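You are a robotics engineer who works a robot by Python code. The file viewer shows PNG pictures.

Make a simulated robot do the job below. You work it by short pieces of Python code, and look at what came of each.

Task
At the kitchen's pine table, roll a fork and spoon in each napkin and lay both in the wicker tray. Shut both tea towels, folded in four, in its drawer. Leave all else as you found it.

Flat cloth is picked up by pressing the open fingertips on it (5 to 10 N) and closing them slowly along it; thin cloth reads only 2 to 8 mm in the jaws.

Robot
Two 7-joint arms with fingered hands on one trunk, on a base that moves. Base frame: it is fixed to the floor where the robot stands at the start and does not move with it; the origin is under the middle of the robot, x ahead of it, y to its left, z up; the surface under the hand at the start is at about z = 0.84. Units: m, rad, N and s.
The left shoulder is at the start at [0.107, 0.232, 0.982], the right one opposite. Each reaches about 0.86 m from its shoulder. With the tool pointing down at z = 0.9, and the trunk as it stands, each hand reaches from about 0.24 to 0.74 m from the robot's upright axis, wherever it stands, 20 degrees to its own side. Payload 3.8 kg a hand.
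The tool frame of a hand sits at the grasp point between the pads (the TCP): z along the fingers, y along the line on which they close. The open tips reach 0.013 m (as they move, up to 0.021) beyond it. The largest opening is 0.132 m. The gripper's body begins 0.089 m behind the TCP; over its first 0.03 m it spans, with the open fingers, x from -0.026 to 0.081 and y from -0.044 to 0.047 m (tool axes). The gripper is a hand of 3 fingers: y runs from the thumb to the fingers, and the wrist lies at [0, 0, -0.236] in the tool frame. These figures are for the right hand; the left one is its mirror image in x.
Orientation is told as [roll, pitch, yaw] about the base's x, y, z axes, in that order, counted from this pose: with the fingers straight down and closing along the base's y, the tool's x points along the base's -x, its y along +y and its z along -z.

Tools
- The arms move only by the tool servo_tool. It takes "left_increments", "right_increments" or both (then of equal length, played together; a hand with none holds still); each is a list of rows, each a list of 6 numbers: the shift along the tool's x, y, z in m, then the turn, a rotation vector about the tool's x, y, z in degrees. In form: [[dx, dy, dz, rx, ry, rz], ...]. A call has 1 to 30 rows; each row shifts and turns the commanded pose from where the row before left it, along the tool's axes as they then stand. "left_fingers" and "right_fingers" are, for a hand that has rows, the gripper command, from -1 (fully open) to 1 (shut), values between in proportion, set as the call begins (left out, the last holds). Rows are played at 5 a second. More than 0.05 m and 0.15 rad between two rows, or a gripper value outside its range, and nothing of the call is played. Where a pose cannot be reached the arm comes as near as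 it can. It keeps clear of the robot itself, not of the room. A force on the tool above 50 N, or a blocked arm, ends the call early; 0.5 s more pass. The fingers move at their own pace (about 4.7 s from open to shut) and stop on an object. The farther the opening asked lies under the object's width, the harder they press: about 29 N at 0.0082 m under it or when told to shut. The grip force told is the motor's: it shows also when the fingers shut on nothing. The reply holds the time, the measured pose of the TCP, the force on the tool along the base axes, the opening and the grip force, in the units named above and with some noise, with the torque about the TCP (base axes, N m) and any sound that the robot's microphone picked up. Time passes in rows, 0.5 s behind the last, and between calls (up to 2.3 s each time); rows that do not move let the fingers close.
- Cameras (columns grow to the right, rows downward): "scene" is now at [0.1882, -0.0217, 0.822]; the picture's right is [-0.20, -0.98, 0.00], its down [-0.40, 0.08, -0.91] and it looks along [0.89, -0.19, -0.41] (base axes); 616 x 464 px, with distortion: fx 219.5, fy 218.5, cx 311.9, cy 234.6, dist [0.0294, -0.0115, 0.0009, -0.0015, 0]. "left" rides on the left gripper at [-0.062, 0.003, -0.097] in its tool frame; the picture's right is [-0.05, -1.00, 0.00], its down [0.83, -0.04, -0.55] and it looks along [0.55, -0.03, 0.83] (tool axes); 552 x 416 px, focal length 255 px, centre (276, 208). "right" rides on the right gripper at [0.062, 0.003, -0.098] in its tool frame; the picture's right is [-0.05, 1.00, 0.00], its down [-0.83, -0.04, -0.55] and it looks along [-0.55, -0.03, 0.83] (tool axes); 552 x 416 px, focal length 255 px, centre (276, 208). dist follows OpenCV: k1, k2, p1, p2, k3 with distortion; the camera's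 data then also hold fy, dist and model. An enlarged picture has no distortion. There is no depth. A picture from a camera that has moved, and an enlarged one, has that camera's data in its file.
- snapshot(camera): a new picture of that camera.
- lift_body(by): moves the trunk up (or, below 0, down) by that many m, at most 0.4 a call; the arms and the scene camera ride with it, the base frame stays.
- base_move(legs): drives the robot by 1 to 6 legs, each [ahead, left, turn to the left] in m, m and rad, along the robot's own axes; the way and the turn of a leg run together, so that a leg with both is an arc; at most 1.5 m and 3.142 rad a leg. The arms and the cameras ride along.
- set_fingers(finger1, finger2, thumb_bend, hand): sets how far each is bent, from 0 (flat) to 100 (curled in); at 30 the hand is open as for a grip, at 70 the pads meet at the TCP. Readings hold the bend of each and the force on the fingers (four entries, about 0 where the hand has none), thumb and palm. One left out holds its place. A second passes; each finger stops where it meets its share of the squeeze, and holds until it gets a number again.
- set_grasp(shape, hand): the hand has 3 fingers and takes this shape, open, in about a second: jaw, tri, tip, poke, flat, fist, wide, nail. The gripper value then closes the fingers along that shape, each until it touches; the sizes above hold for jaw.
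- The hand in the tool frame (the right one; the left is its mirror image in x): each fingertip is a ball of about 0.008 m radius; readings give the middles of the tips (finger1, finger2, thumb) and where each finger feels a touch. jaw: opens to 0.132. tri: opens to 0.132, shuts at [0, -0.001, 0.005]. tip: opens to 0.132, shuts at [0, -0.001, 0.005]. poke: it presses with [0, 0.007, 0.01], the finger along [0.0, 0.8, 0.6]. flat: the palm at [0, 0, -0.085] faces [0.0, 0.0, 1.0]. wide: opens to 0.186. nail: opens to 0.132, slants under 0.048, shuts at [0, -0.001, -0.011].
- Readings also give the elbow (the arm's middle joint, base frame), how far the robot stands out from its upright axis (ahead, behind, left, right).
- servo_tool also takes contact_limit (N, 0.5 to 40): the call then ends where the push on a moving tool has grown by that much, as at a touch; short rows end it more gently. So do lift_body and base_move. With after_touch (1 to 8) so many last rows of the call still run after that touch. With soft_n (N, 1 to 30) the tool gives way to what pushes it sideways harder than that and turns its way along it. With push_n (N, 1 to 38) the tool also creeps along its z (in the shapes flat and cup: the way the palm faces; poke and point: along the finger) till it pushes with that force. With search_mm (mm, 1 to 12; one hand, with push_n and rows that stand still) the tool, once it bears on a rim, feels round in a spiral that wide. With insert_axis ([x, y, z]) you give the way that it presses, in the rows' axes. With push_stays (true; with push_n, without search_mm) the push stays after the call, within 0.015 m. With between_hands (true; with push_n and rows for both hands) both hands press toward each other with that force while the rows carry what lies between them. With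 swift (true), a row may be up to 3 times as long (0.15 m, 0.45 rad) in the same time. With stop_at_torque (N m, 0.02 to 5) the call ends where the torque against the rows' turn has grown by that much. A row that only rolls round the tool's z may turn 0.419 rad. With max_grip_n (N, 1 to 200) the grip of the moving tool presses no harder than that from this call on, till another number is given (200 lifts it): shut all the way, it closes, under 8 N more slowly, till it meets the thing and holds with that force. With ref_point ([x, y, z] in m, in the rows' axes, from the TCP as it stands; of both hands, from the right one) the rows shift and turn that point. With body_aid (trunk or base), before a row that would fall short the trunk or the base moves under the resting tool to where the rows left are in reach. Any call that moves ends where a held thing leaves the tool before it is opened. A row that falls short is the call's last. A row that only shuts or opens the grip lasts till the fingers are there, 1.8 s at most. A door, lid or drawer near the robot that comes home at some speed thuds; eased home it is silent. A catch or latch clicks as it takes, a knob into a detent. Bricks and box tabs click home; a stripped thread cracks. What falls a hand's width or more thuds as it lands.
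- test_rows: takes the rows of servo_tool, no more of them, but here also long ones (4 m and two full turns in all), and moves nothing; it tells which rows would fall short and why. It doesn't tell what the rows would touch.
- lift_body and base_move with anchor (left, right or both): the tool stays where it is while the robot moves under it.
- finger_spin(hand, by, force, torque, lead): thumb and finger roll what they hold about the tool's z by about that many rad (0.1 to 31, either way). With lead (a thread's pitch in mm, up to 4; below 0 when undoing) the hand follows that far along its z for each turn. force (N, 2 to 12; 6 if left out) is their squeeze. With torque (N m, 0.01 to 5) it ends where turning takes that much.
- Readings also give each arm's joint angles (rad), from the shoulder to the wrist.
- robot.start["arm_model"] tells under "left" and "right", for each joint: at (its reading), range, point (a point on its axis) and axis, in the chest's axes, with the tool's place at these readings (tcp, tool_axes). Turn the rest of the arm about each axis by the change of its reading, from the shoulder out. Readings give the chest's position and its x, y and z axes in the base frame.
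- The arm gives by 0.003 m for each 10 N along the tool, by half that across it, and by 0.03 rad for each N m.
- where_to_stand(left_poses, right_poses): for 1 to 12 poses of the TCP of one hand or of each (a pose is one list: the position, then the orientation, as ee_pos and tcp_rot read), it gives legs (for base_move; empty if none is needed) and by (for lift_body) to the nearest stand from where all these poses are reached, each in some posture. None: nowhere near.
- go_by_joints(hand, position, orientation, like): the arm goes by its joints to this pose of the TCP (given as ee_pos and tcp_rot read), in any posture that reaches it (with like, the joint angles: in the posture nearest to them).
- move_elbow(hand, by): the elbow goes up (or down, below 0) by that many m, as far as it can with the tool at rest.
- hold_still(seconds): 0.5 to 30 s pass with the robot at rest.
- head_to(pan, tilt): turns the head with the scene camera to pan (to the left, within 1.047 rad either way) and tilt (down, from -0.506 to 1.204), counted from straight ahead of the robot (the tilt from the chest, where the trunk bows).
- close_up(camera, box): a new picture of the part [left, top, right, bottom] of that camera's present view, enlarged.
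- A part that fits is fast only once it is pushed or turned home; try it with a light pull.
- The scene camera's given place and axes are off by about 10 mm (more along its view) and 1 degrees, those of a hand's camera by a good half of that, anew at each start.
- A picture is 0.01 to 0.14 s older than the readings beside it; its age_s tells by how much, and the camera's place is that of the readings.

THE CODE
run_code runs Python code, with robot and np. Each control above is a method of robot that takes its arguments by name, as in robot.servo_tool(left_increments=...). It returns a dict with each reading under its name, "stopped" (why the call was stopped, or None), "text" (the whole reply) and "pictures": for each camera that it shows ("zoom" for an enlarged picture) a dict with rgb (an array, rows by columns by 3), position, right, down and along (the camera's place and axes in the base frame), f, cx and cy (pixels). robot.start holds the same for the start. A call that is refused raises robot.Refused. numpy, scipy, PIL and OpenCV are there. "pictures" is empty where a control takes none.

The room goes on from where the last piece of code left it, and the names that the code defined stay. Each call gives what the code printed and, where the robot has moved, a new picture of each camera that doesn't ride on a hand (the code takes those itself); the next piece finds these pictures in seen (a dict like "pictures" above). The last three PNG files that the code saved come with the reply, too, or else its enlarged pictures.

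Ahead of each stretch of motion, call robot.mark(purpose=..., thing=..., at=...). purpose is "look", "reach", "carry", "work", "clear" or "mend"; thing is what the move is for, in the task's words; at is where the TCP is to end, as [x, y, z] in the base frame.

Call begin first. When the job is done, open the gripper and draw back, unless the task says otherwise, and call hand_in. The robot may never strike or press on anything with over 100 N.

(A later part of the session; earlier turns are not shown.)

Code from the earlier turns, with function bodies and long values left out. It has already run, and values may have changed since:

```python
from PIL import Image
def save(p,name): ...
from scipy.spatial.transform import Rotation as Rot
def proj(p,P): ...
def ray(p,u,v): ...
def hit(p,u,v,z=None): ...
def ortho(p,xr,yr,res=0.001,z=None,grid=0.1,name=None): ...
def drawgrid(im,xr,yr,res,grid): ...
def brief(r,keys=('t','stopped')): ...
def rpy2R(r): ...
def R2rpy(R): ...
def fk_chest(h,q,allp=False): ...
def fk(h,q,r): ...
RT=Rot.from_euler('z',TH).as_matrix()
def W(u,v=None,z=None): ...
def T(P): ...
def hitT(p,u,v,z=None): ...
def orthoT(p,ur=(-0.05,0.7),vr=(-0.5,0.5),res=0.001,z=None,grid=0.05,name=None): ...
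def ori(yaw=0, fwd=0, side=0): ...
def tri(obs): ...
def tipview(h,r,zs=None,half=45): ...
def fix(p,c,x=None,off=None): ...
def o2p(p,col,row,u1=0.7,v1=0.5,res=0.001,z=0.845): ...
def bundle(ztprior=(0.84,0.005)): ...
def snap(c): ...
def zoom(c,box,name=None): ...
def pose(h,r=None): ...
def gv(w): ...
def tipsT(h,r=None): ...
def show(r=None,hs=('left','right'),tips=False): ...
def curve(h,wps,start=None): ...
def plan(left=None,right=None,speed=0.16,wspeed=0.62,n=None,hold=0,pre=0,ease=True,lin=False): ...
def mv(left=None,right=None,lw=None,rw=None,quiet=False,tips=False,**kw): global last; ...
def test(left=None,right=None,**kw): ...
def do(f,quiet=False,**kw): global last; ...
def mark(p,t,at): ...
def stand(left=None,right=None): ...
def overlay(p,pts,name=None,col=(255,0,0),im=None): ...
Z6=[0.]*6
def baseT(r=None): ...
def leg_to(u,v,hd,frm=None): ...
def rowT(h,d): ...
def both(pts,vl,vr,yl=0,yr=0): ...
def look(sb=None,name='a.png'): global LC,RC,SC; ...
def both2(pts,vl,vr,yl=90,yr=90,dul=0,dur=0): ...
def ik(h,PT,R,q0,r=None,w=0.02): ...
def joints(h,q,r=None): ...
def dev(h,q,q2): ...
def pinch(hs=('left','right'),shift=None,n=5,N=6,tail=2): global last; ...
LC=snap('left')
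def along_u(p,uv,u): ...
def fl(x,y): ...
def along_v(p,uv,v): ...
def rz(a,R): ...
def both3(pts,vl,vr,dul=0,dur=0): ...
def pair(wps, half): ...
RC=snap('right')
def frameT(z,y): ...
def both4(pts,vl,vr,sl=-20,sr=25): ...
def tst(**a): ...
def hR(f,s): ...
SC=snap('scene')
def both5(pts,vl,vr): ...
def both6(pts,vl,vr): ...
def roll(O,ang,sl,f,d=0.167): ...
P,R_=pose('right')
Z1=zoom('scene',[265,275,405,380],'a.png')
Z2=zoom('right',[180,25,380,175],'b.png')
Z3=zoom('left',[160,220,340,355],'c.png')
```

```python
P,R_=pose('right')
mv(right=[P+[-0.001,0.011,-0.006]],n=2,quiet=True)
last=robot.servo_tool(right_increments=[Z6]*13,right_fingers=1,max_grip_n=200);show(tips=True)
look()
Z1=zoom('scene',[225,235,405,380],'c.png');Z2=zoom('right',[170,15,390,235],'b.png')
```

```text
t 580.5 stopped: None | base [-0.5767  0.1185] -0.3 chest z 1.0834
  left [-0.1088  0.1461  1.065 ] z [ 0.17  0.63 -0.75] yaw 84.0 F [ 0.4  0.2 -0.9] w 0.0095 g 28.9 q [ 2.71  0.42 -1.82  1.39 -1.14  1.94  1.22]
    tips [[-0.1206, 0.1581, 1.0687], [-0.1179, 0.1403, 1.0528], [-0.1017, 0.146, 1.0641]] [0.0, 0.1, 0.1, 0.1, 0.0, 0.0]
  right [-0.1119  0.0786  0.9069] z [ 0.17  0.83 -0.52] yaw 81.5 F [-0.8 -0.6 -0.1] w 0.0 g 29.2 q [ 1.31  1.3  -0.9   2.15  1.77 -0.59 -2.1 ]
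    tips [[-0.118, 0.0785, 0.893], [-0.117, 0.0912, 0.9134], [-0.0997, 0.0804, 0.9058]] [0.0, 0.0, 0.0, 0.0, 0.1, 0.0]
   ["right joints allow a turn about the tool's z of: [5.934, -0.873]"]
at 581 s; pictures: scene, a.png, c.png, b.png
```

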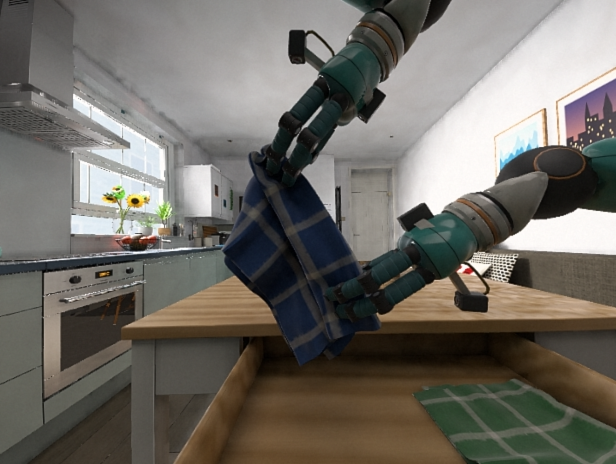

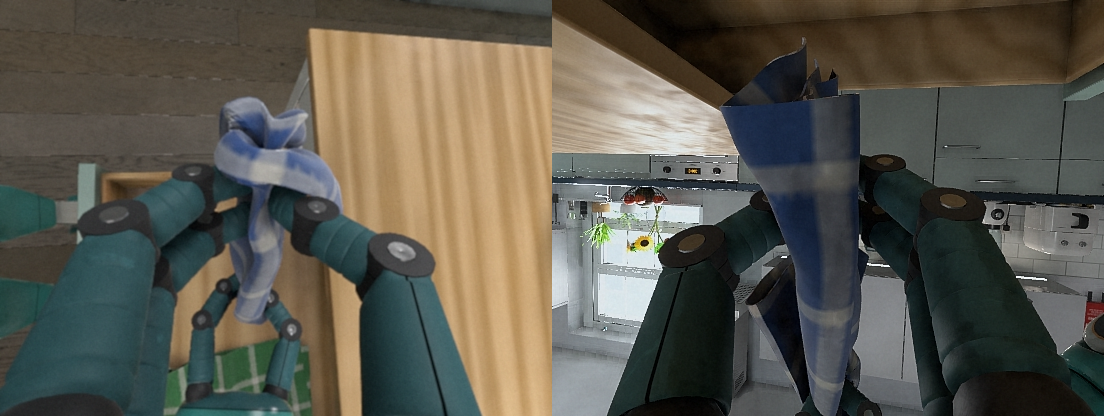

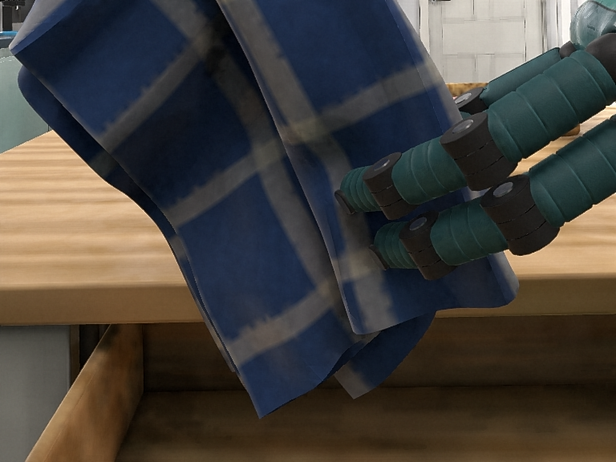

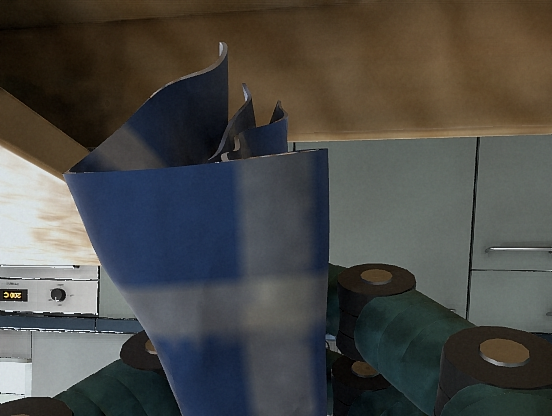

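```python
ws=[roll([-0.11,0.155,1.03],38,22,5,0.168),roll([-0.105,0.17,0.96],12,6,0,0.168),roll([-0.10,0.178,0.905],0,0,-4,0.168)]
ws[0]=(ws[0][0],(ws[0][1][0],ori(90,6,32)));ws[1]=(ws[1][0],(ws[1][1][0],ori(90,0,10)))
a=dict(left=[w[0] for w in ws],right=[w[1] for w in ws])
r_=tst(**a);print(r_)
if 'every row' in r_[1]:
    mark('carry','blue tea towel',[-0.225,0.18,0.76])
    mv(**a,speed=0.11,wspeed=0.5)
    do('head_to',pan=0.0,tilt=0.5,quiet=True)
    look([220,100,560,350])
```

```text
(11, 'every row is in reach')
t 584.0 stopped: None | base [-0.5767  0.1185] -0.3 chest z 1.0847
  left [-0.1005  0.1772  0.9046] z [-0.07 -0.   -1.  ] yaw 89.9 F [ 0.3 -0.7  0. ] w 0.0093 g 29.5 q [ 2.33  0.89 -1.74  1.74 -1.14  1.3   1.22]
  right [-0.1002  0.0107  0.9017] z [-0.07 -0.   -1.  ] yaw 89.8 F [-0.3  1.1 -0.8] w 0.0 g 29.3 q [ 1.9   0.98 -1.19  1.81  1.72 -1.66 -1.88]
   ["left joints allow a turn about the tool's z of: [4.189, -2.269]", "right joints allow a turn about the tool's z of: [4.887, -1.047]"]
at 585 s; pictures: scene, a.png, c.png
```

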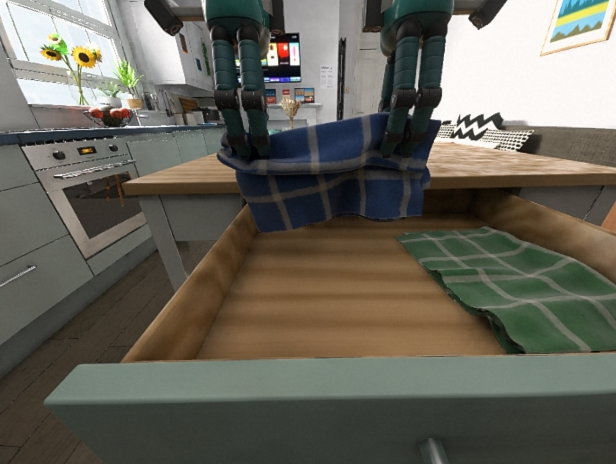

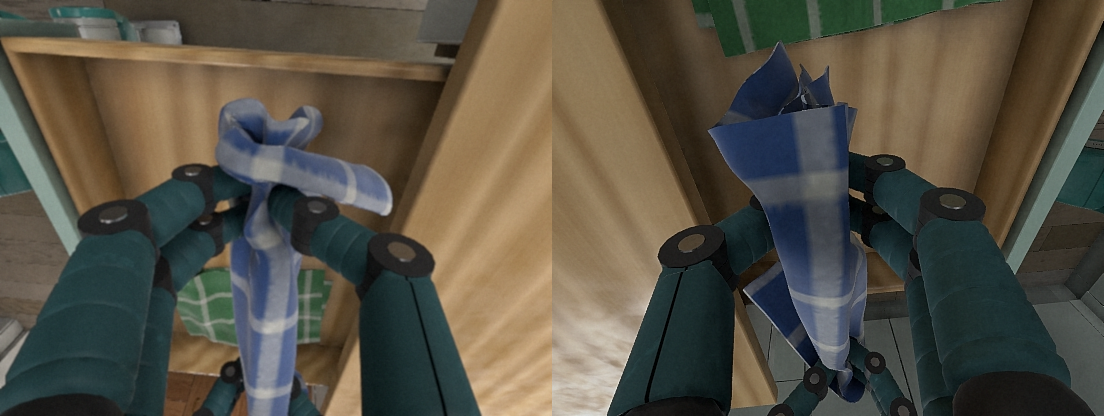

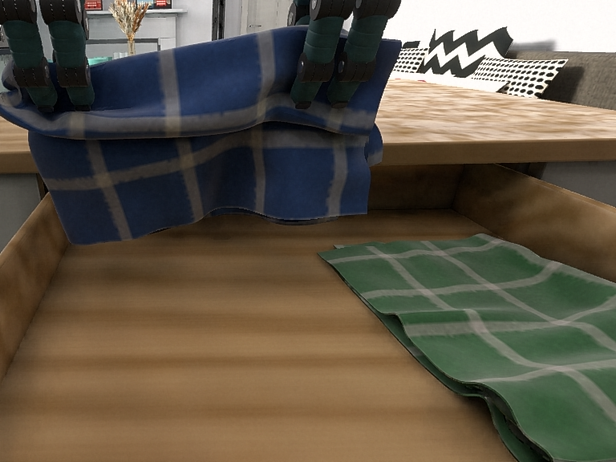

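```python
a=both6([(-0.094,-0.088,0.868,-5),(-0.115,-0.10,0.842,-4),(-0.162,-0.14,0.817,0),(-0.205,-0.18,0.79,-6),(-0.228,-0.203,0.778,-24)],0.178,0.012)
b=both6([(-0.222,-0.197,0.767,-22),(-0.215,-0.190,0.759,-12)],0.178,0.012)
r_=tst(left=a['left']+b['left'],right=a['right']+b['right']);print(r_)
if 'every row' in r_[1]:
    mv(**a,speed=0.09,wspeed=0.45,quiet=True)
    mv(**b,speed=0.05,wspeed=0.4,tips=True)
    look([170,200,540,380])
```

```text
(12, 'every row is in reach')
t 590.4 stopped: None | base [-0.5768  0.1186] -0.3 chest z 1.0857
  left [-0.2153  0.1779  0.7616] z [-0.21 -0.03 -0.98] yaw 98.8 F [ 0.2 -0.8  1.7] w 0.0091 g 29.2 q [ 2.14  0.82 -1.91  2.02 -1.34  0.98  1.63]
    tips [[-0.2291, 0.188, 0.76], [-0.2239, 0.1641, 0.7598], [-0.2089, 0.1785, 0.7577]] [0.0, 0.1, 0.0, 0.0, 0.0, 0.1]
  right [-0.1916  0.0131  0.7595] z [-0.2  -0.03 -0.98] yaw 98.9 F [-2.5  2.   6.9] w 0.0 g 29.0 q [ 1.66  0.93 -1.35  1.99  1.57 -1.48 -1.88]
    tips [[-0.198, 0.0001, 0.755], [-0.2016, 0.0232, 0.7556], [-0.1812, 0.0148, 0.753]] [0.1, 0.0, 0.0, 0.0, 0.0, 0.0]
   ["left joints allow a turn about the tool's z of: [4.538, -1.92]", "right joints allow a turn about the tool's z of: [4.887, -1.047]"]
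at 590 s; pictures: scene, a.png, c.png
```

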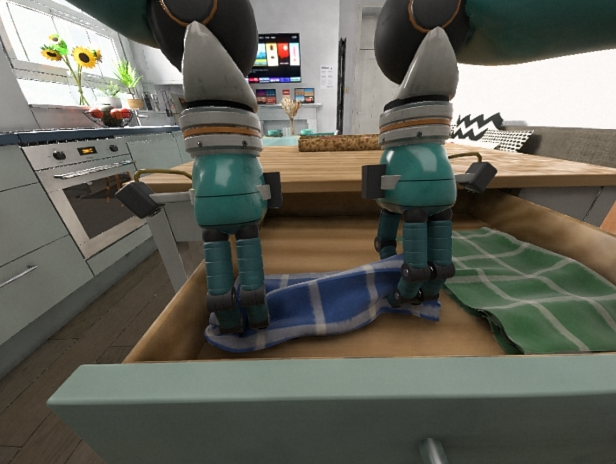

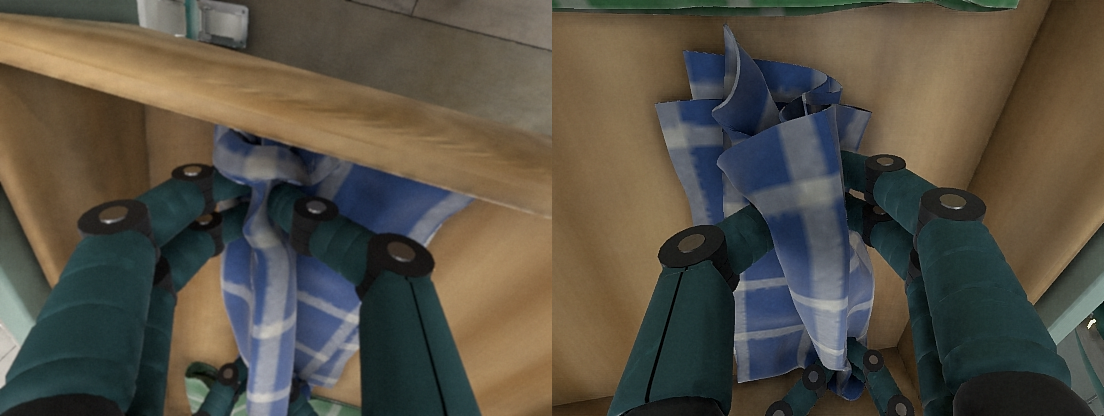

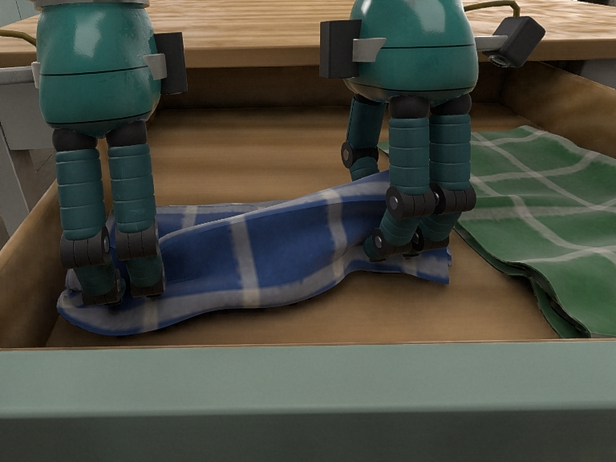

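```python
Z2=zoom('right',[85,10,345,205],'b.png');Z3=zoom('left',[190,100,490,400],'a.png');zoom('right',[150,190,350,416],'c.png')
for uv in [(103,103),(132,52),(185,382),(318,112)]: print(hitT(RC,*uv,z=0.742))
for uv in [(476,198),(425,250),(335,385)]: print(hitT(LC,*uv,z=0.748))
```

```text
[-0.1221 -0.0187  0.742 ]
[-0.1358 -0.0372  0.742 ]
[-0.1324  0.2154  0.742 ]
[-0.2122 -0.0201  0.742 ]
[-0.1287  0.2023  0.748 ]
[-0.1329  0.1689  0.748 ]
[-0.1244  0.007   0.748 ]
at 590 s; pictures: b.png, a.png, c.png
```

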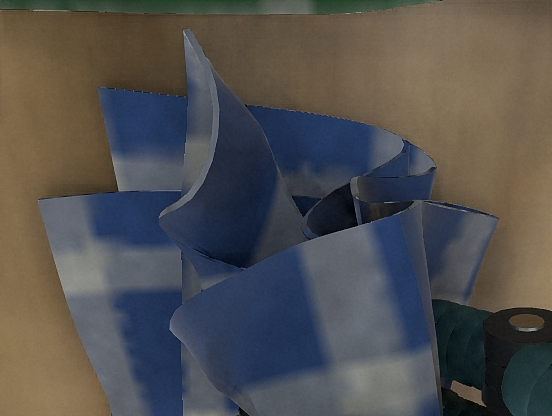

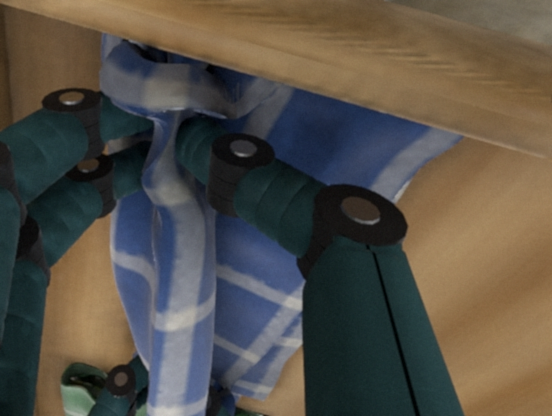

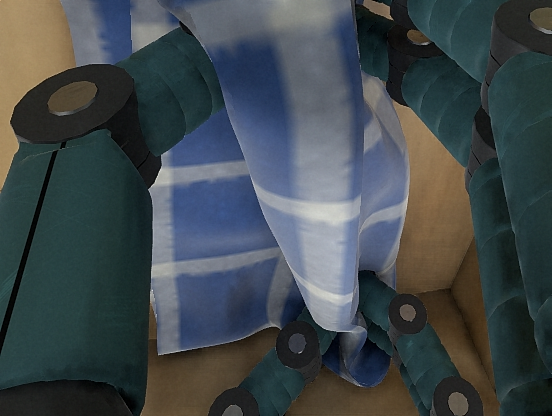

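```python
mark('work','blue tea towel',[-0.2125,0.178,0.757])
mv(left=[([-0.215,0.178,0.759],ori(94,0))],right=[([-0.190,0.012,0.757],ori(94,0))],n=3,tips=True)
rows=plan(left=[[-0.212,0.178,0.759]],right=[[-0.180,0.012,0.757]],n=16,ease=False,hold=2)
for k in rows:
    for r in rows[k]: r[2]=0.0
last=robot.servo_tool(**rows,left_fingers=gv(0.062),right_fingers=gv(0.094),push_n=5);show(tips=True)
look([170,200,540,380])
```

```text
t 591.5 stopped: None | base [-0.5767  0.1185] -0.3 chest z 1.0856
  left [-0.2152  0.1774  0.7596] z [-0. -0. -1.] yaw 93.7 F [ 0.3 -2.   2.9] w 0.0093 g 28.8 q [ 2.21  0.78 -1.97  2.17 -1.65  0.95  1.89]
    tips [[-0.2288, 0.1877, 0.7548], [-0.2244, 0.1645, 0.7557], [-0.2081, 0.1774, 0.7571]] [0.0, 0.1, 0.1, 0.0, 0.0, 0.0]
  right [-0.1893  0.0129  0.7577] z [-0.  0. -1.] yaw 93.9 F [-2.4  3.2  6.5] w 0.0 g 28.3 q [ 1.64  0.97 -1.36  2.16  1.33 -1.44 -1.64]
    tips [[-0.1947, 0.0004, 0.7523], [-0.1974, 0.0239, 0.7521], [-0.1776, 0.0137, 0.7535]] [0.1, 0.0, 0.0, 0.0, 0.0, 0.0]
   ["left joints allow a turn about the tool's z of: [4.887, -1.047]", "right joints allow a turn about the tool's z of: [4.887, -1.396]"]
t 596.3 stopped: None | base [-0.5767  0.1185] -0.3 chest z 1.0857
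  left [-0.2121  0.1782  0.7538] z [-0. -0. -1.] yaw 93.8 F [-0.7  1.   4.9] w 0.0625 g 0.2 q [ 2.2   0.77 -1.97  2.15 -1.66  0.95  1.88]
    tips [[-0.2525, 0.1878, 0.7488], [-0.2507, 0.1638, 0.7491], [-0.171, 0.1808, 0.7496]] [0.0, 0.0, 0.0, 0.0, 0.0, 0.1]
  right [-0.1795  0.0102  0.7489] z [ 0.01 -0.   -1.  ] yaw 93.7 F [-1.5 -0.2  4.7] w 0.0944 g 0.1 q [ 1.63  0.97 -1.37  2.13  1.31 -1.42 -1.67]
    tips [[-0.2335, -0.0058, 0.7433], [-0.235, 0.0181, 0.7438], [-0.1234, 0.0141, 0.7455]] [0.1, 0.0, 0.1, 0.0, 0.1, 0.0]
   ["left joints allow a turn about the tool's z of: [4.887, -1.047]", "right joints allow a turn about the tool's z of: [4.887, -1.396]"]
at 596 s; pictures: scene, a.png, c.png
```

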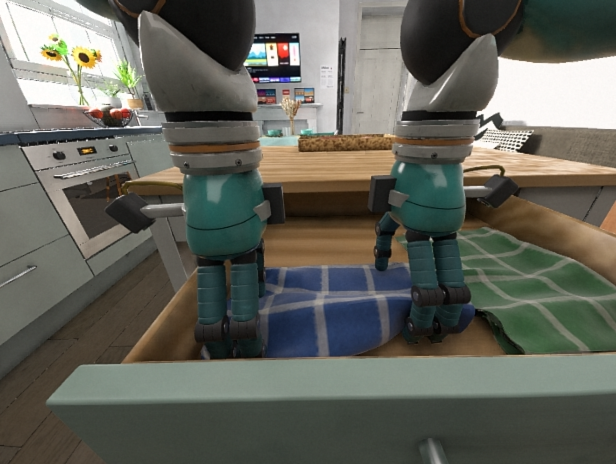

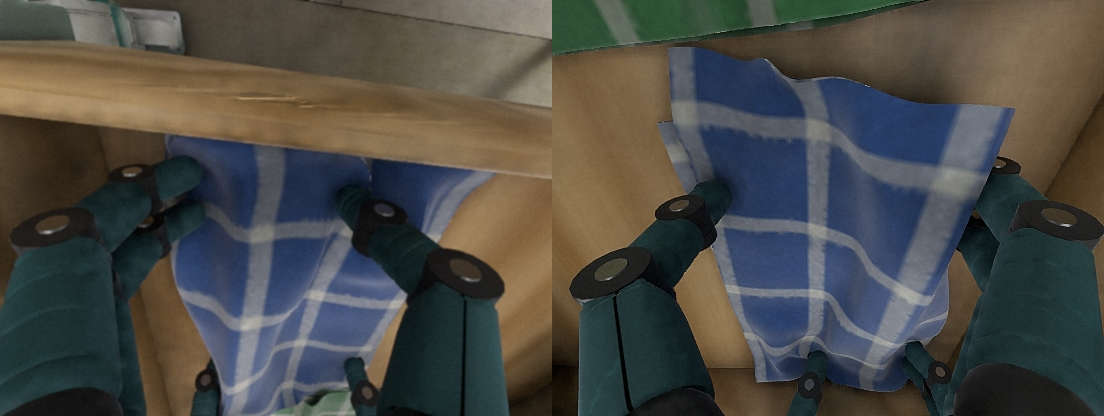

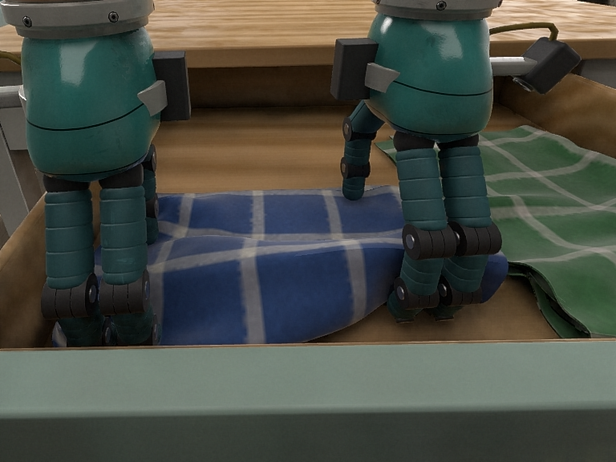

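```python
th=np.array([-0.1234,0.0141,0.7450])
def onthumb(th,f,w=0.094):
    R_=ori(94,f);Rt=RT.T@R_
    return (th-Rt@np.array([0,-(w/2+0.009),0.004]),R_)
w1=onthumb(th,-13);w2=onthumb(th+[0.004,0,-0.0003],-26)
w3=onthumb(th+[0.058,0,-0.0006],-26)
print(w1[0],w2[0],w3[0])
PL,RL=pose('left')
r_=tst(right=[w1,w2,w3],left=[PL,PL,PL+[0.035,0,0]]);print(r_)
if 'every row' in r_[1]:
    mark('work','blue tea towel',w3[0])
    mv(right=[w1,w2],wspeed=0.45,tips=True)
    mv(right=[w3],left=[PL+[0.035,0,-0.001]],speed=0.05,tips=True)
    look([170,200,540,380])
```

```text
[-0.1769  0.0102  0.7615] [-0.1679  0.0102  0.7728] [-0.1139  0.0102  0.7725]
(8, 'every row is in reach')
t 598.5 stopped: None | base [-0.5767  0.1185] -0.3 chest z 1.0856
  right [-0.1662  0.01    0.7735] z [-0.43 -0.   -0.9 ] yaw 94.7 F [-0.4 -0.3  9.3] w 0.0937 g 0.2 q [ 1.66  0.86 -1.29  1.68  1.81 -1.61 -2.06]
    tips [[-0.2171, -0.0066, 0.792], [-0.2184, 0.0172, 0.7931], [-0.1193, 0.0139, 0.7469]] [0.1, 0.0, 0.0, 0.1, 0.1, 0.0]
   ["right joints allow a turn about the tool's z of: [5.585, -0.873]"]
t 600.7 stopped: None | base [-0.5767  0.1185] -0.3 chest z 1.0864
  left [-0.1782  0.178   0.7539] z [-0. -0. -1.] yaw 93.8 F [-1.6  0.5  6.8] w 0.0631 g 0.0 q [ 2.17  0.78 -1.96  2.04 -1.58  0.96  1.73]
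    tips [[-0.2186, 0.1877, 0.749], [-0.2173, 0.1634, 0.747], [-0.138, 0.1807, 0.75]] [0.1, 0.1, 0.1, 0.0, 0.0, 0.0]
  right [-0.1157  0.011   0.774 ] z [-0.44 -0.   -0.9 ] yaw 94.5 F [-4.8  0.2 14.1] w 0.0948 g 0.0 q [ 1.7   0.78 -1.3   1.41  1.82 -1.67 -2.22]
    tips [[-0.1665, -0.0054, 0.7931], [-0.1677, 0.0185, 0.7942], [-0.0677, 0.0148, 0.7471]] [0.0, 0.0, 0.1, 0.1, 0.1, 0.0]
   ["left joints allow a turn about the tool's z of: [4.712, -1.222]", "right joints allow a turn about the tool's z of: [5.76, -0.698]"]
at 601 s; pictures: scene, a.png, c.png
```

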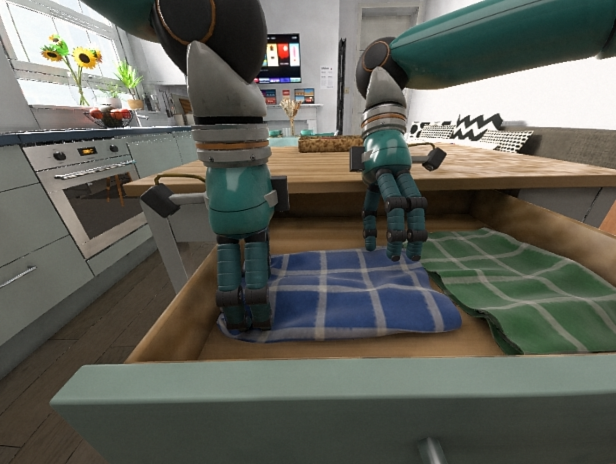

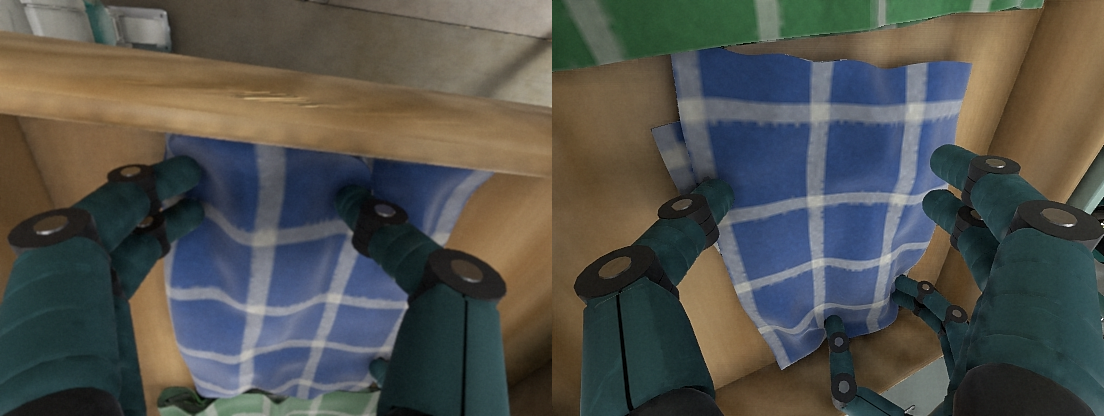

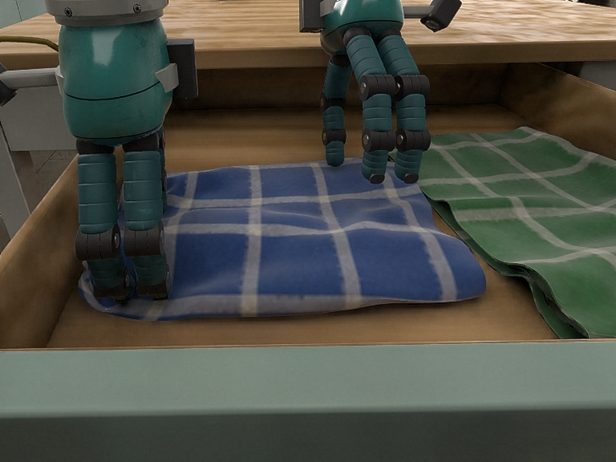

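```python
Z1=zoom('scene',[340,240,490,350],'a.png');Z2=zoom('right',[230,20,460,190],'b.png')
print('spine corner',tri([(SC,459,318),(RC,419,64)]))
for uv in [(120,55),(101,128),(228,370)]: print(hitT(RC,*uv,z=0.744))
for uv in [(330,340),(400,336),(450,331),(230,338)]: print(hitT(SC,*uv,z=0.742))
for uv in [(280,253),(330,250),(400,249)]: print(hitT(SC,*uv,z=0.746))
```

```text
spine corner (array([-0.2195, -0.037 ,  0.7491]), [array([0.9, 0. ]), array([-1.1,  1.3])])
[-0.0661 -0.0428  0.744 ]
[-0.0524 -0.0181  0.744 ]
[-0.0836  0.2143  0.744 ]
[-0.2382  0.0981  0.742 ]
[-0.2346  0.0286  0.742 ]
[-0.2294 -0.0233  0.742 ]
[-0.2338  0.1969  0.742 ]
[-0.0862  0.1654  0.746 ]
[-0.0796  0.0857  0.746 ]
[-0.0796 -0.0267  0.746 ]
at 601 s; pictures: a.png, b.png
```

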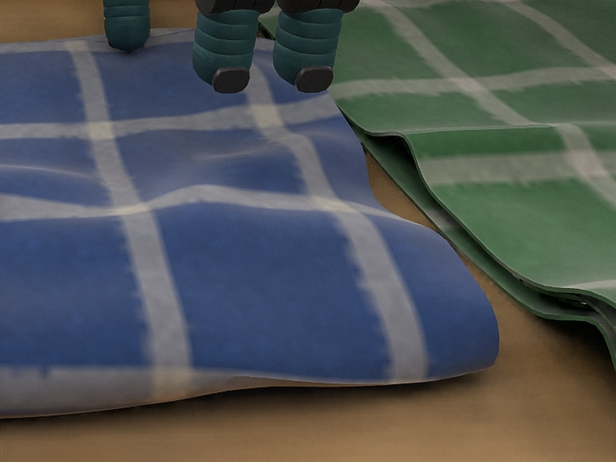

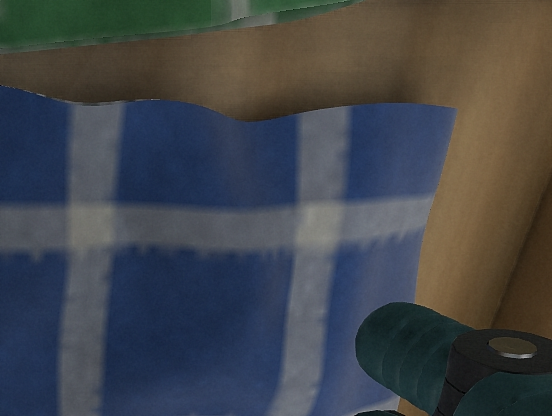

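```python
PL,RL=pose('left');PR,RR=pose('right')
a=dict(left=[PL+[0,0,0.04],([-0.17,0.19,0.90],ori(90,5))],right=[(PR+[-0.005,0,0.04],ori(94,-20)),([-0.16,-0.02,0.90],ori(90,5))])
r_=tst(**a);print(r_)
mark('clear','blue tea towel',[-0.17,0.19,0.90])
mv(**a,speed=0.12,lw=0.05,rw=0.036)
look([170,200,616,380])
i1=orthoT(LC,(-0.34,0.05),(-0.3,0.3),0.001,0.748);i2=orthoT(RC,(-0.34,0.05),(-0.3,0.3),0.001,0.745)
Image.fromarray(np.hstack([i1,i2])).save('b.png')
```

```text
(7, 'every row is in reach')
t 603.1 stopped: None | base [-0.5767  0.1185] -0.3 chest z 1.0849
  left [-0.1694  0.1902  0.8974] z [ 0.09  0.01 -1.  ] yaw 90.1 F [ 0.3  0.2 -0.3] w 0.049 g 0.1 q [ 2.45  0.98 -1.82  2.17 -1.35  1.15  1.59]
  right [-0.1569 -0.0212  0.8948] z [ 0.07 -0.   -1.  ] yaw 89.7 F [-0.3 -0.1 -0.4] w 0.0361 g 0.0 q [ 1.86  1.17 -1.18  2.2   1.62 -1.58 -1.68]
   ["left joints allow a turn about the tool's z of: [4.538, -1.745]", "right joints allow a turn about the tool's z of: [4.712, -1.222]"]
at 603 s; pictures: scene, a.png, c.png, b.png
```

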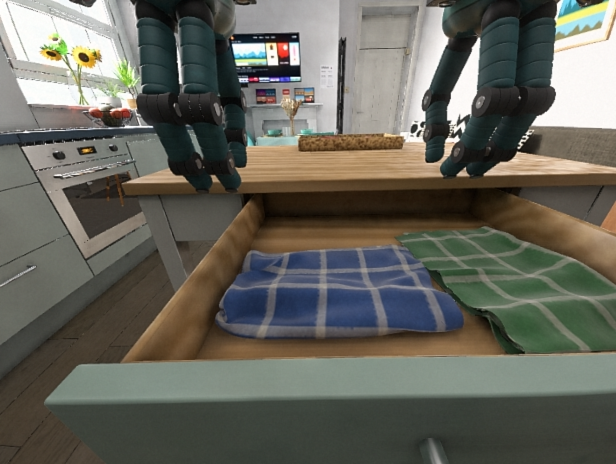

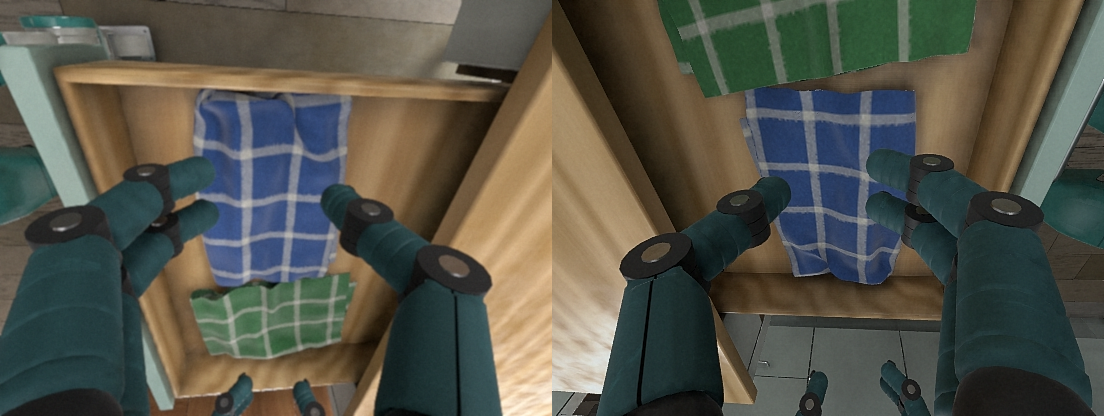

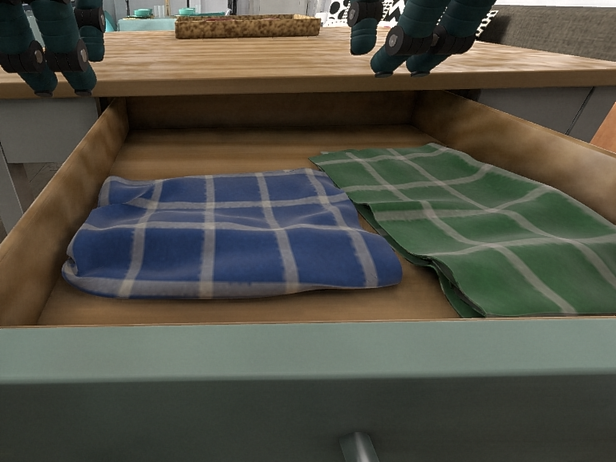

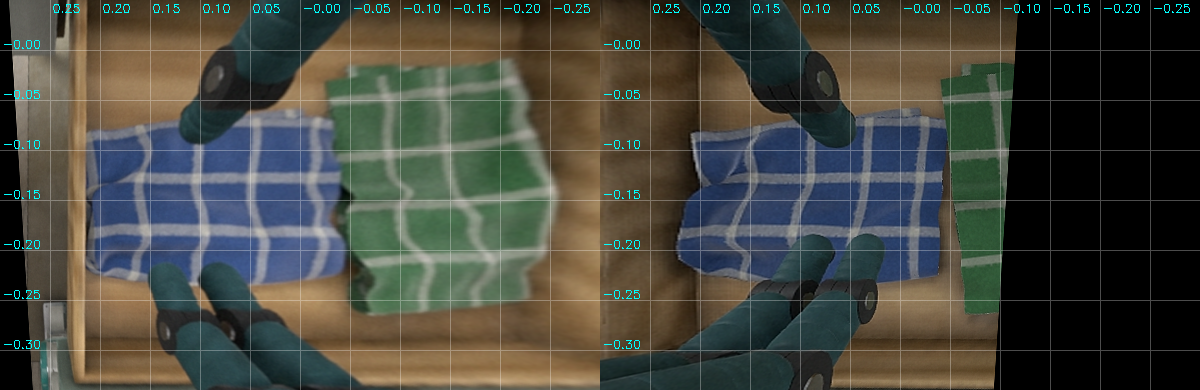

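```python
zoom('left',[185,70,375,210],'a.png');zoom('right',[200,190,380,320],'b.png');zoom('scene',[200,230,350,350],'c.png');
```

```text
at 603 s; pictures: a.png, b.png, c.png
```

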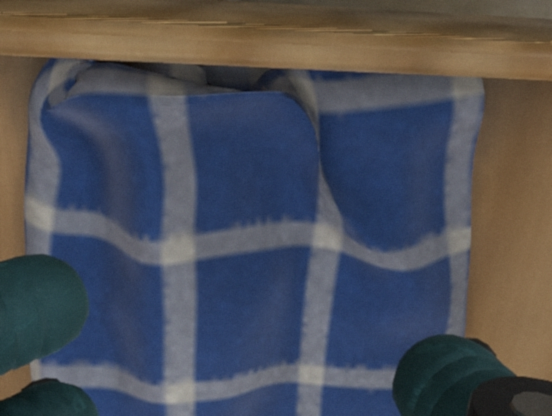

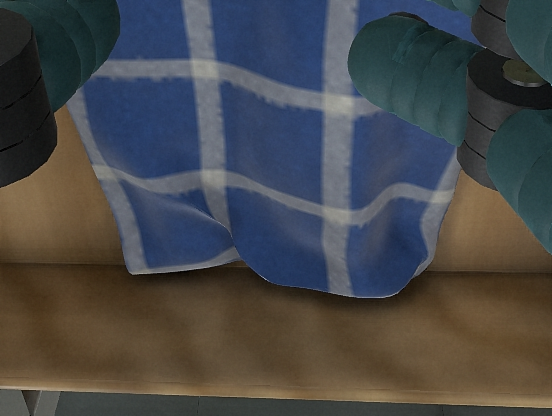

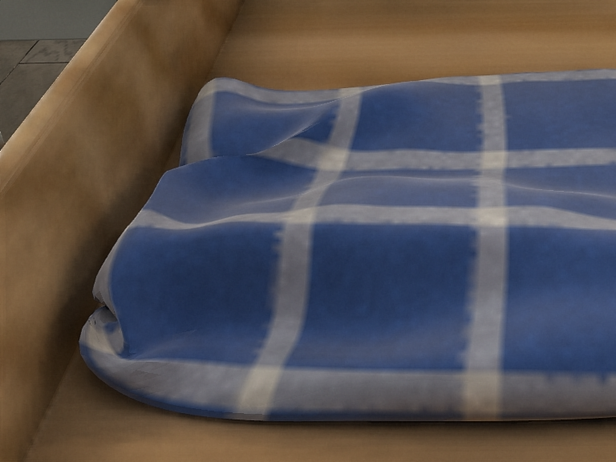

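```python
a=dict(left=[([-0.11,0.186,0.83],ori(90,8)),([-0.089,0.186,0.760],ori(90,8))])
r_=tst(**a);print(r_)
mark('work','blue tea towel',[-0.06,0.186,0.755])
mv(**a,lw=0.014,speed=0.11,tips=True)
last=robot.servo_tool(left_increments=[Z6]*3+[rowT('left',np.array([0.028,0,0])/4)]*4,push_n=5);show(hs=['left'],tips=True)
look([170,200,540,380])
```

```text
(8, 'every row is in reach')
t 605.4 stopped: None | base [-0.5767  0.1185] -0.3 chest z 1.0855
  left [-0.088   0.1856  0.7591] z [ 0.14 -0.   -0.99] yaw 90.2 F [ 0.5  0.1 -0.3] w 0.0143 g 0.0 q [ 2.17  0.79 -1.96  1.86 -1.64  0.96  1.54]
    tips [[-0.1019, 0.1977, 0.7522], [-0.1005, 0.1735, 0.7522], [-0.0713, 0.1861, 0.7564]] [0.0, 0.1, 0.0, 0.0, 0.1, 0.0]
   ["left joints allow a turn about the tool's z of: [4.538, -1.396]"]
t 607.2 stopped: None | base [-0.5767  0.1185] -0.3 chest z 1.0855
  left [-0.0607  0.1847  0.7573] z [ 0.14 -0.   -0.99] yaw 90.2 F [-1.2  0.1  3.8] w 0.0146 g 0.0 q [ 2.14  0.77 -1.94  1.74 -1.58  0.96  1.43]
    tips [[-0.0745, 0.1968, 0.7504], [-0.0758, 0.1726, 0.7494], [-0.044, 0.1853, 0.7545]] [0.1, 0.0, 0.0, 0.1, 0.0, 0.0]
   ["left joints allow a turn about the tool's z of: [4.363, -1.571]"]
at 607 s; pictures: scene, a.png, c.png
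```

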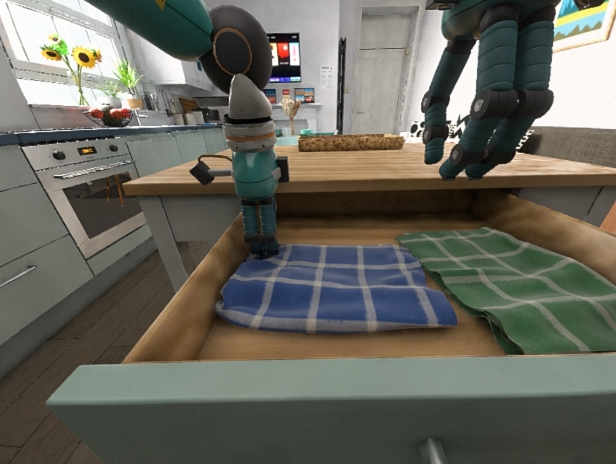

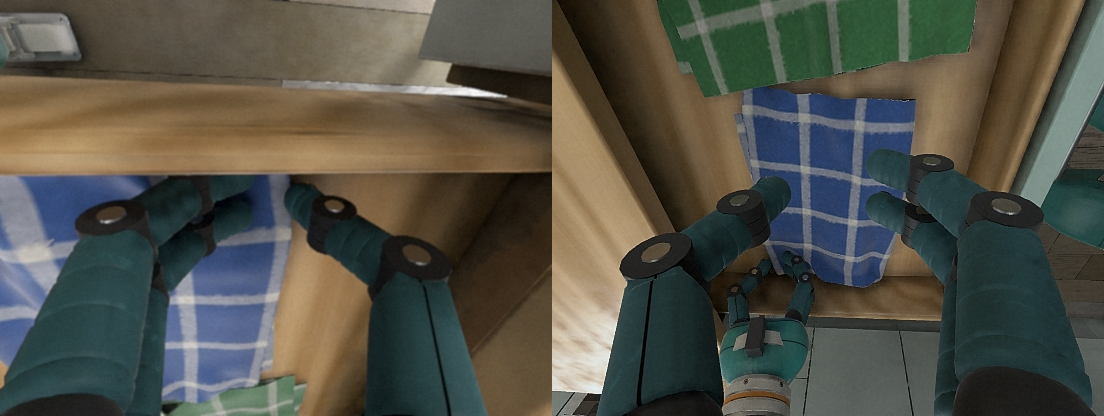

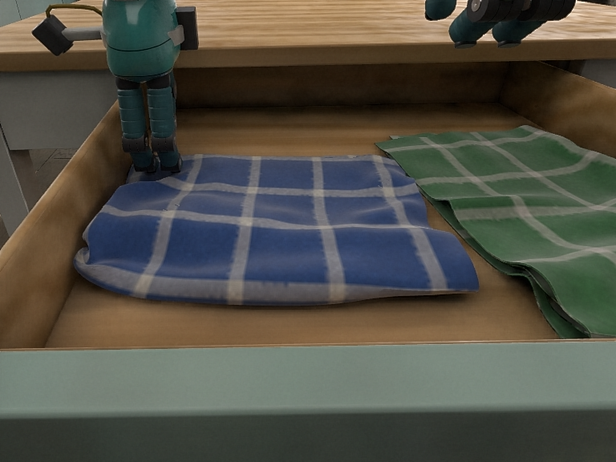

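```python
PL,RL=pose('left')
a=dict(left=[PL+[-0.006,0,0.045],([-0.12,0.20,0.87],ori(90,8)),([-0.15,0.25,0.93],ori(80,8))])
r_=tst(**a);print(r_)
mark('clear','blue tea towel',[-0.15,0.25,0.93])
mv(left=a['left'][:1],n=2,quiet=True)
mv(left=a['left'][1:],speed=0.14,lw=0.06)
look([170,200,616,380])
i1=orthoT(LC,(-0.34,0.05),(-0.3,0.3),0.001,0.748);i2=orthoT(RC,(-0.34,0.05),(-0.3,0.3),0.001,0.745)
Image.fromarray(np.hstack([i1,i2])).save('b.png')
bu,bv,_=baseT()
```

```text
(9, 'every row is in reach')
t 610.3 stopped: None | base [-0.5767  0.1185] -0.3 chest z 1.0862
  left [-0.1505  0.2489  0.9307] z [ 0.15  0.   -0.99] yaw 79.5 F [ 0.3  0.2 -0.3] w 0.0599 g 0.0 q [ 2.48  1.2  -1.82  2.22 -1.36  1.21  1.26]
   ["left joints allow a turn about the tool's z of: [4.189, -1.745]"]
at 610 s; pictures: scene, a.png, c.png, b.png
```

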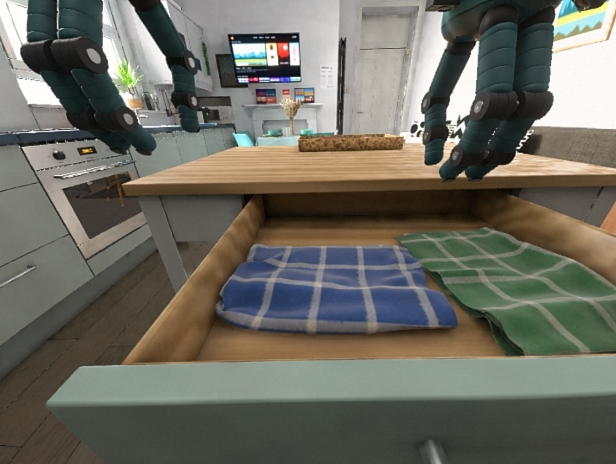

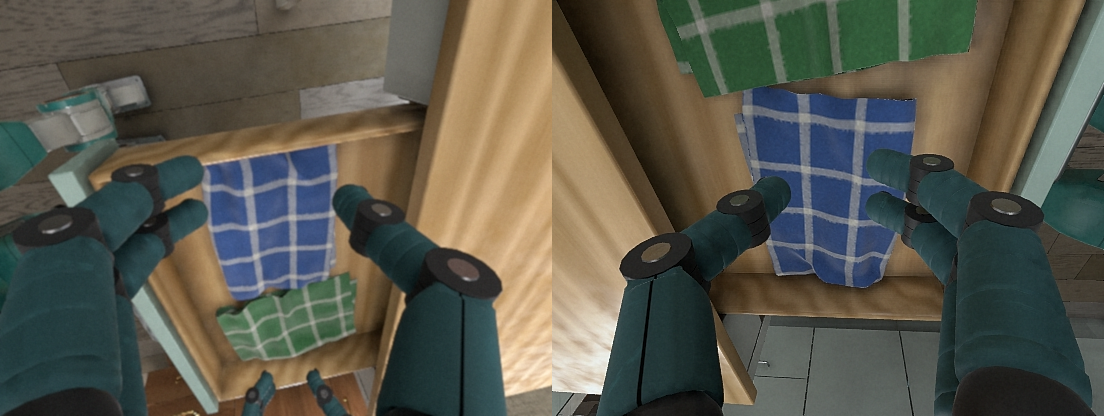

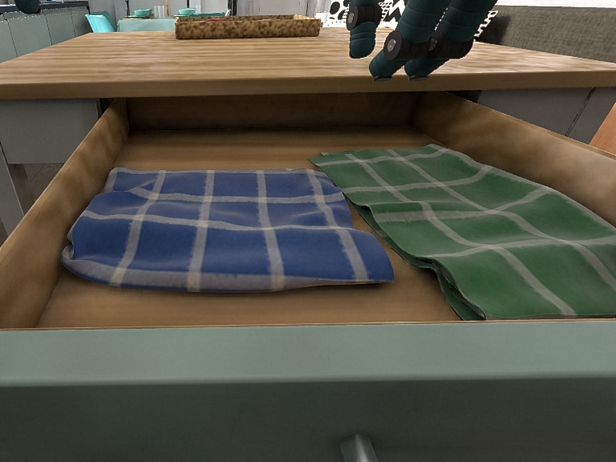

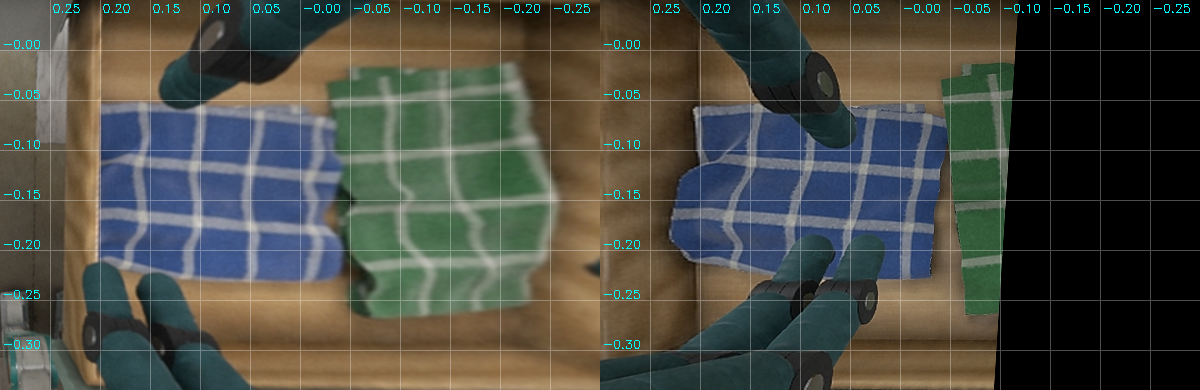

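```python
mark('reach','drawer',[-0.35,-0.11,0.762])
do('base_move',legs=[leg_to(-0.705,0.12,0)])
do('lift_body',by=0.09)
look([200,150,560,420])
def rR(f,s): return ori(90,f)@Rot.from_euler('y',s,degrees=True).as_matrix()
print((RT.T@rR(45,-15))[:,2])
w=[([-0.345,-0.08,0.90],rR(25,-15)),([-0.372,-0.112,0.81],rR(42,-15)),([-0.358,-0.115,0.760],rR(50,-12))]
print(tst(right=w+[([-0.005,-0.115,0.758],rR(56,-5))]))
q=last['right_joint angles']
for P,R_ in w+[([-0.18,-0.115,0.758],rR(53,-8)),([-0.005,-0.115,0.758],rR(56,-5))]:
    q,e1,e2=ik('right',P,R_,q);print('    ',np.round(q,2),round(e1,4),joints('right',q)[1:3].round(3).tolist())
```

```text
t 611.9 stopped: None | base [-0.7108  0.1237] -0.1 chest z 1.0861
  left [-0.2802  0.2516  0.9305] z [ 0.15  0.   -0.99] yaw 79.7 F [ 0.5 -0.1 -0.3] w 0.0599 g 0.1 q [ 2.48  1.2  -1.82  2.22 -1.36  1.21  1.26]
  right [-0.2867 -0.0187  0.8954] z [ 0.07 -0.   -1.  ] yaw 89.8 F [-0.5 -0.1 -0.2] w 0.0363 g 0.0 q [ 1.86  1.16 -1.18  2.2   1.62 -1.58 -1.68]
t 613.5 stopped: None | base [-0.7111  0.1237] -0.1 chest z 1.1795
  left [-0.2788  0.2514  1.0172] z [ 0.14  0.   -0.99] yaw 79.7 F [ 0.4  0.2 -0.6] w 0.0599 g 0.0 q [ 1.72  1.05 -1.3   2.01 -1.51  1.5   1.16]
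  right [-0.2858 -0.0184  0.9829] z [ 0.07 -0.   -1.  ] yaw 89.8 F [-0.1 -0.5 -0.6] w 0.0363 g 0.1 q [ 1.42  0.96 -1.02  1.99  1.51 -1.7  -1.83]
[ 0.683   0.2588 -0.683 ]
(22, 'every row is in reach')
     [ 0.33  0.77 -0.19  2.46  0.85 -1.71 -2.31] 0.0016 [[-0.603, -0.335, 0.949], [-0.438, -0.142, 1.107]]
     [-0.22  0.75 -0.24  2.44  0.39 -1.03 -2.56] 0.0 [[-0.772, -0.337, 0.945], [-0.525, -0.173, 0.98]]
     [-0.28  0.61 -0.3   2.25  0.14 -0.75 -2.63] 0.0 [[-0.802, -0.297, 0.924], [-0.535, -0.164, 0.909]]
     [ 0.21  0.5  -0.31  1.81  0.18 -0.8  -2.65] 0.0 [[-0.642, -0.266, 0.891], [-0.367, -0.148, 0.899]]
     [ 0.71  0.39 -0.34  1.07  0.24 -0.55 -2.72] 0.0 [[-0.487, -0.206, 0.936], [-0.2, -0.136, 0.89]]
at 614 s; pictures: scene, a.png, c.png
```

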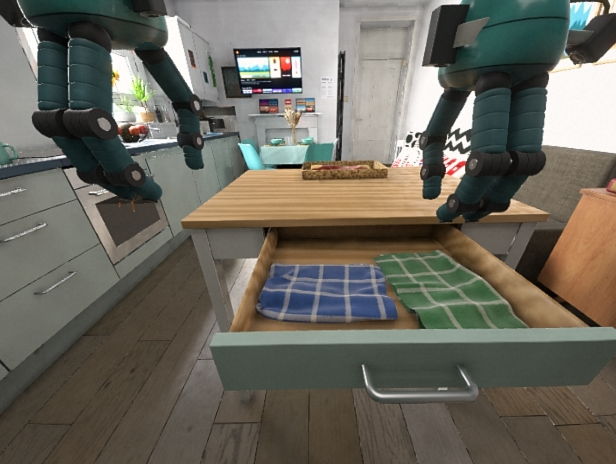

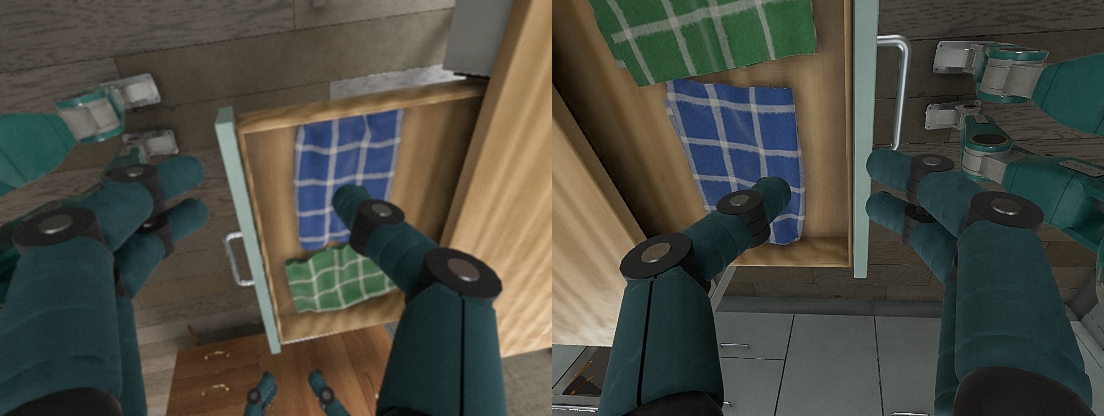

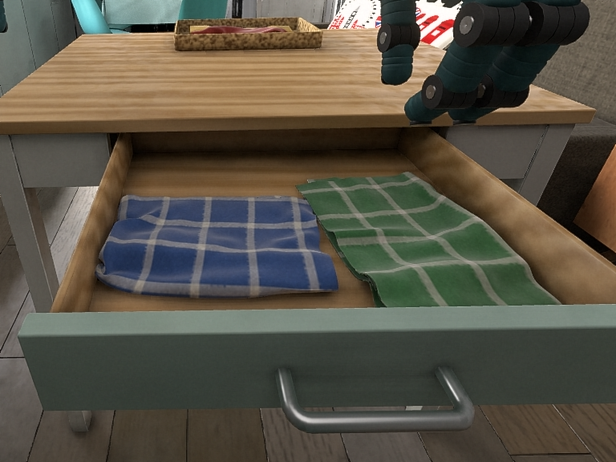

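```python
mv(right=w,rw=0.012,speed=0.14,tips=True)
mark('work','drawer',[-0.009,-0.115,0.758])
mv(right=[([-0.335,-0.115,0.759],rR(50,-12)),([-0.18,-0.115,0.758],rR(53,-8)),([-0.032,-0.115,0.758],rR(56,-5))],speed=0.085,tips=True)
look([200,150,560,420])
```

```text
t 617.6 stopped: None | base [-0.7112  0.1237] -0.1 chest z 1.1803
  right [-0.3582 -0.1151  0.7613] z [ 0.75  0.21 -0.63] yaw 90.0 F [-0.1 -0.1 -0.7] w 0.0123 g 0.0 q [-0.3   0.56 -0.27  2.25  0.18 -0.76 -2.7 ]
    tips [[-0.3622, -0.1267, 0.7461], [-0.365, -0.1022, 0.749], [-0.3456, -0.1151, 0.7704]] [0.0, 0.1, 0.0, 0.0, 0.1, 0.0]
   ["right joints allow a turn about the tool's z of: [1.571, -2.443]"]
t 622.5 stopped: None | base [-0.7112  0.1237] -0.1 chest z 1.1792
  right [-0.0352 -0.1168  0.7562] z [ 0.82  0.08 -0.56] yaw 90.1 F [-8.3  0.1 -0.8] w 0.0137 g 0.1 q [ 0.62  0.44 -0.39  1.23  0.19 -0.6  -2.62]
    tips [[-0.0391, -0.1292, 0.7415], [-0.0396, -0.1044, 0.7424], [-0.025, -0.1167, 0.7664]] [0.0, 0.1, 0.0, 0.0, 8.2, 0.1]
   ["right joints allow a turn about the tool's z of: [6.283, -2.793]"]
at 622 s; pictures: scene, a.png, c.png
```

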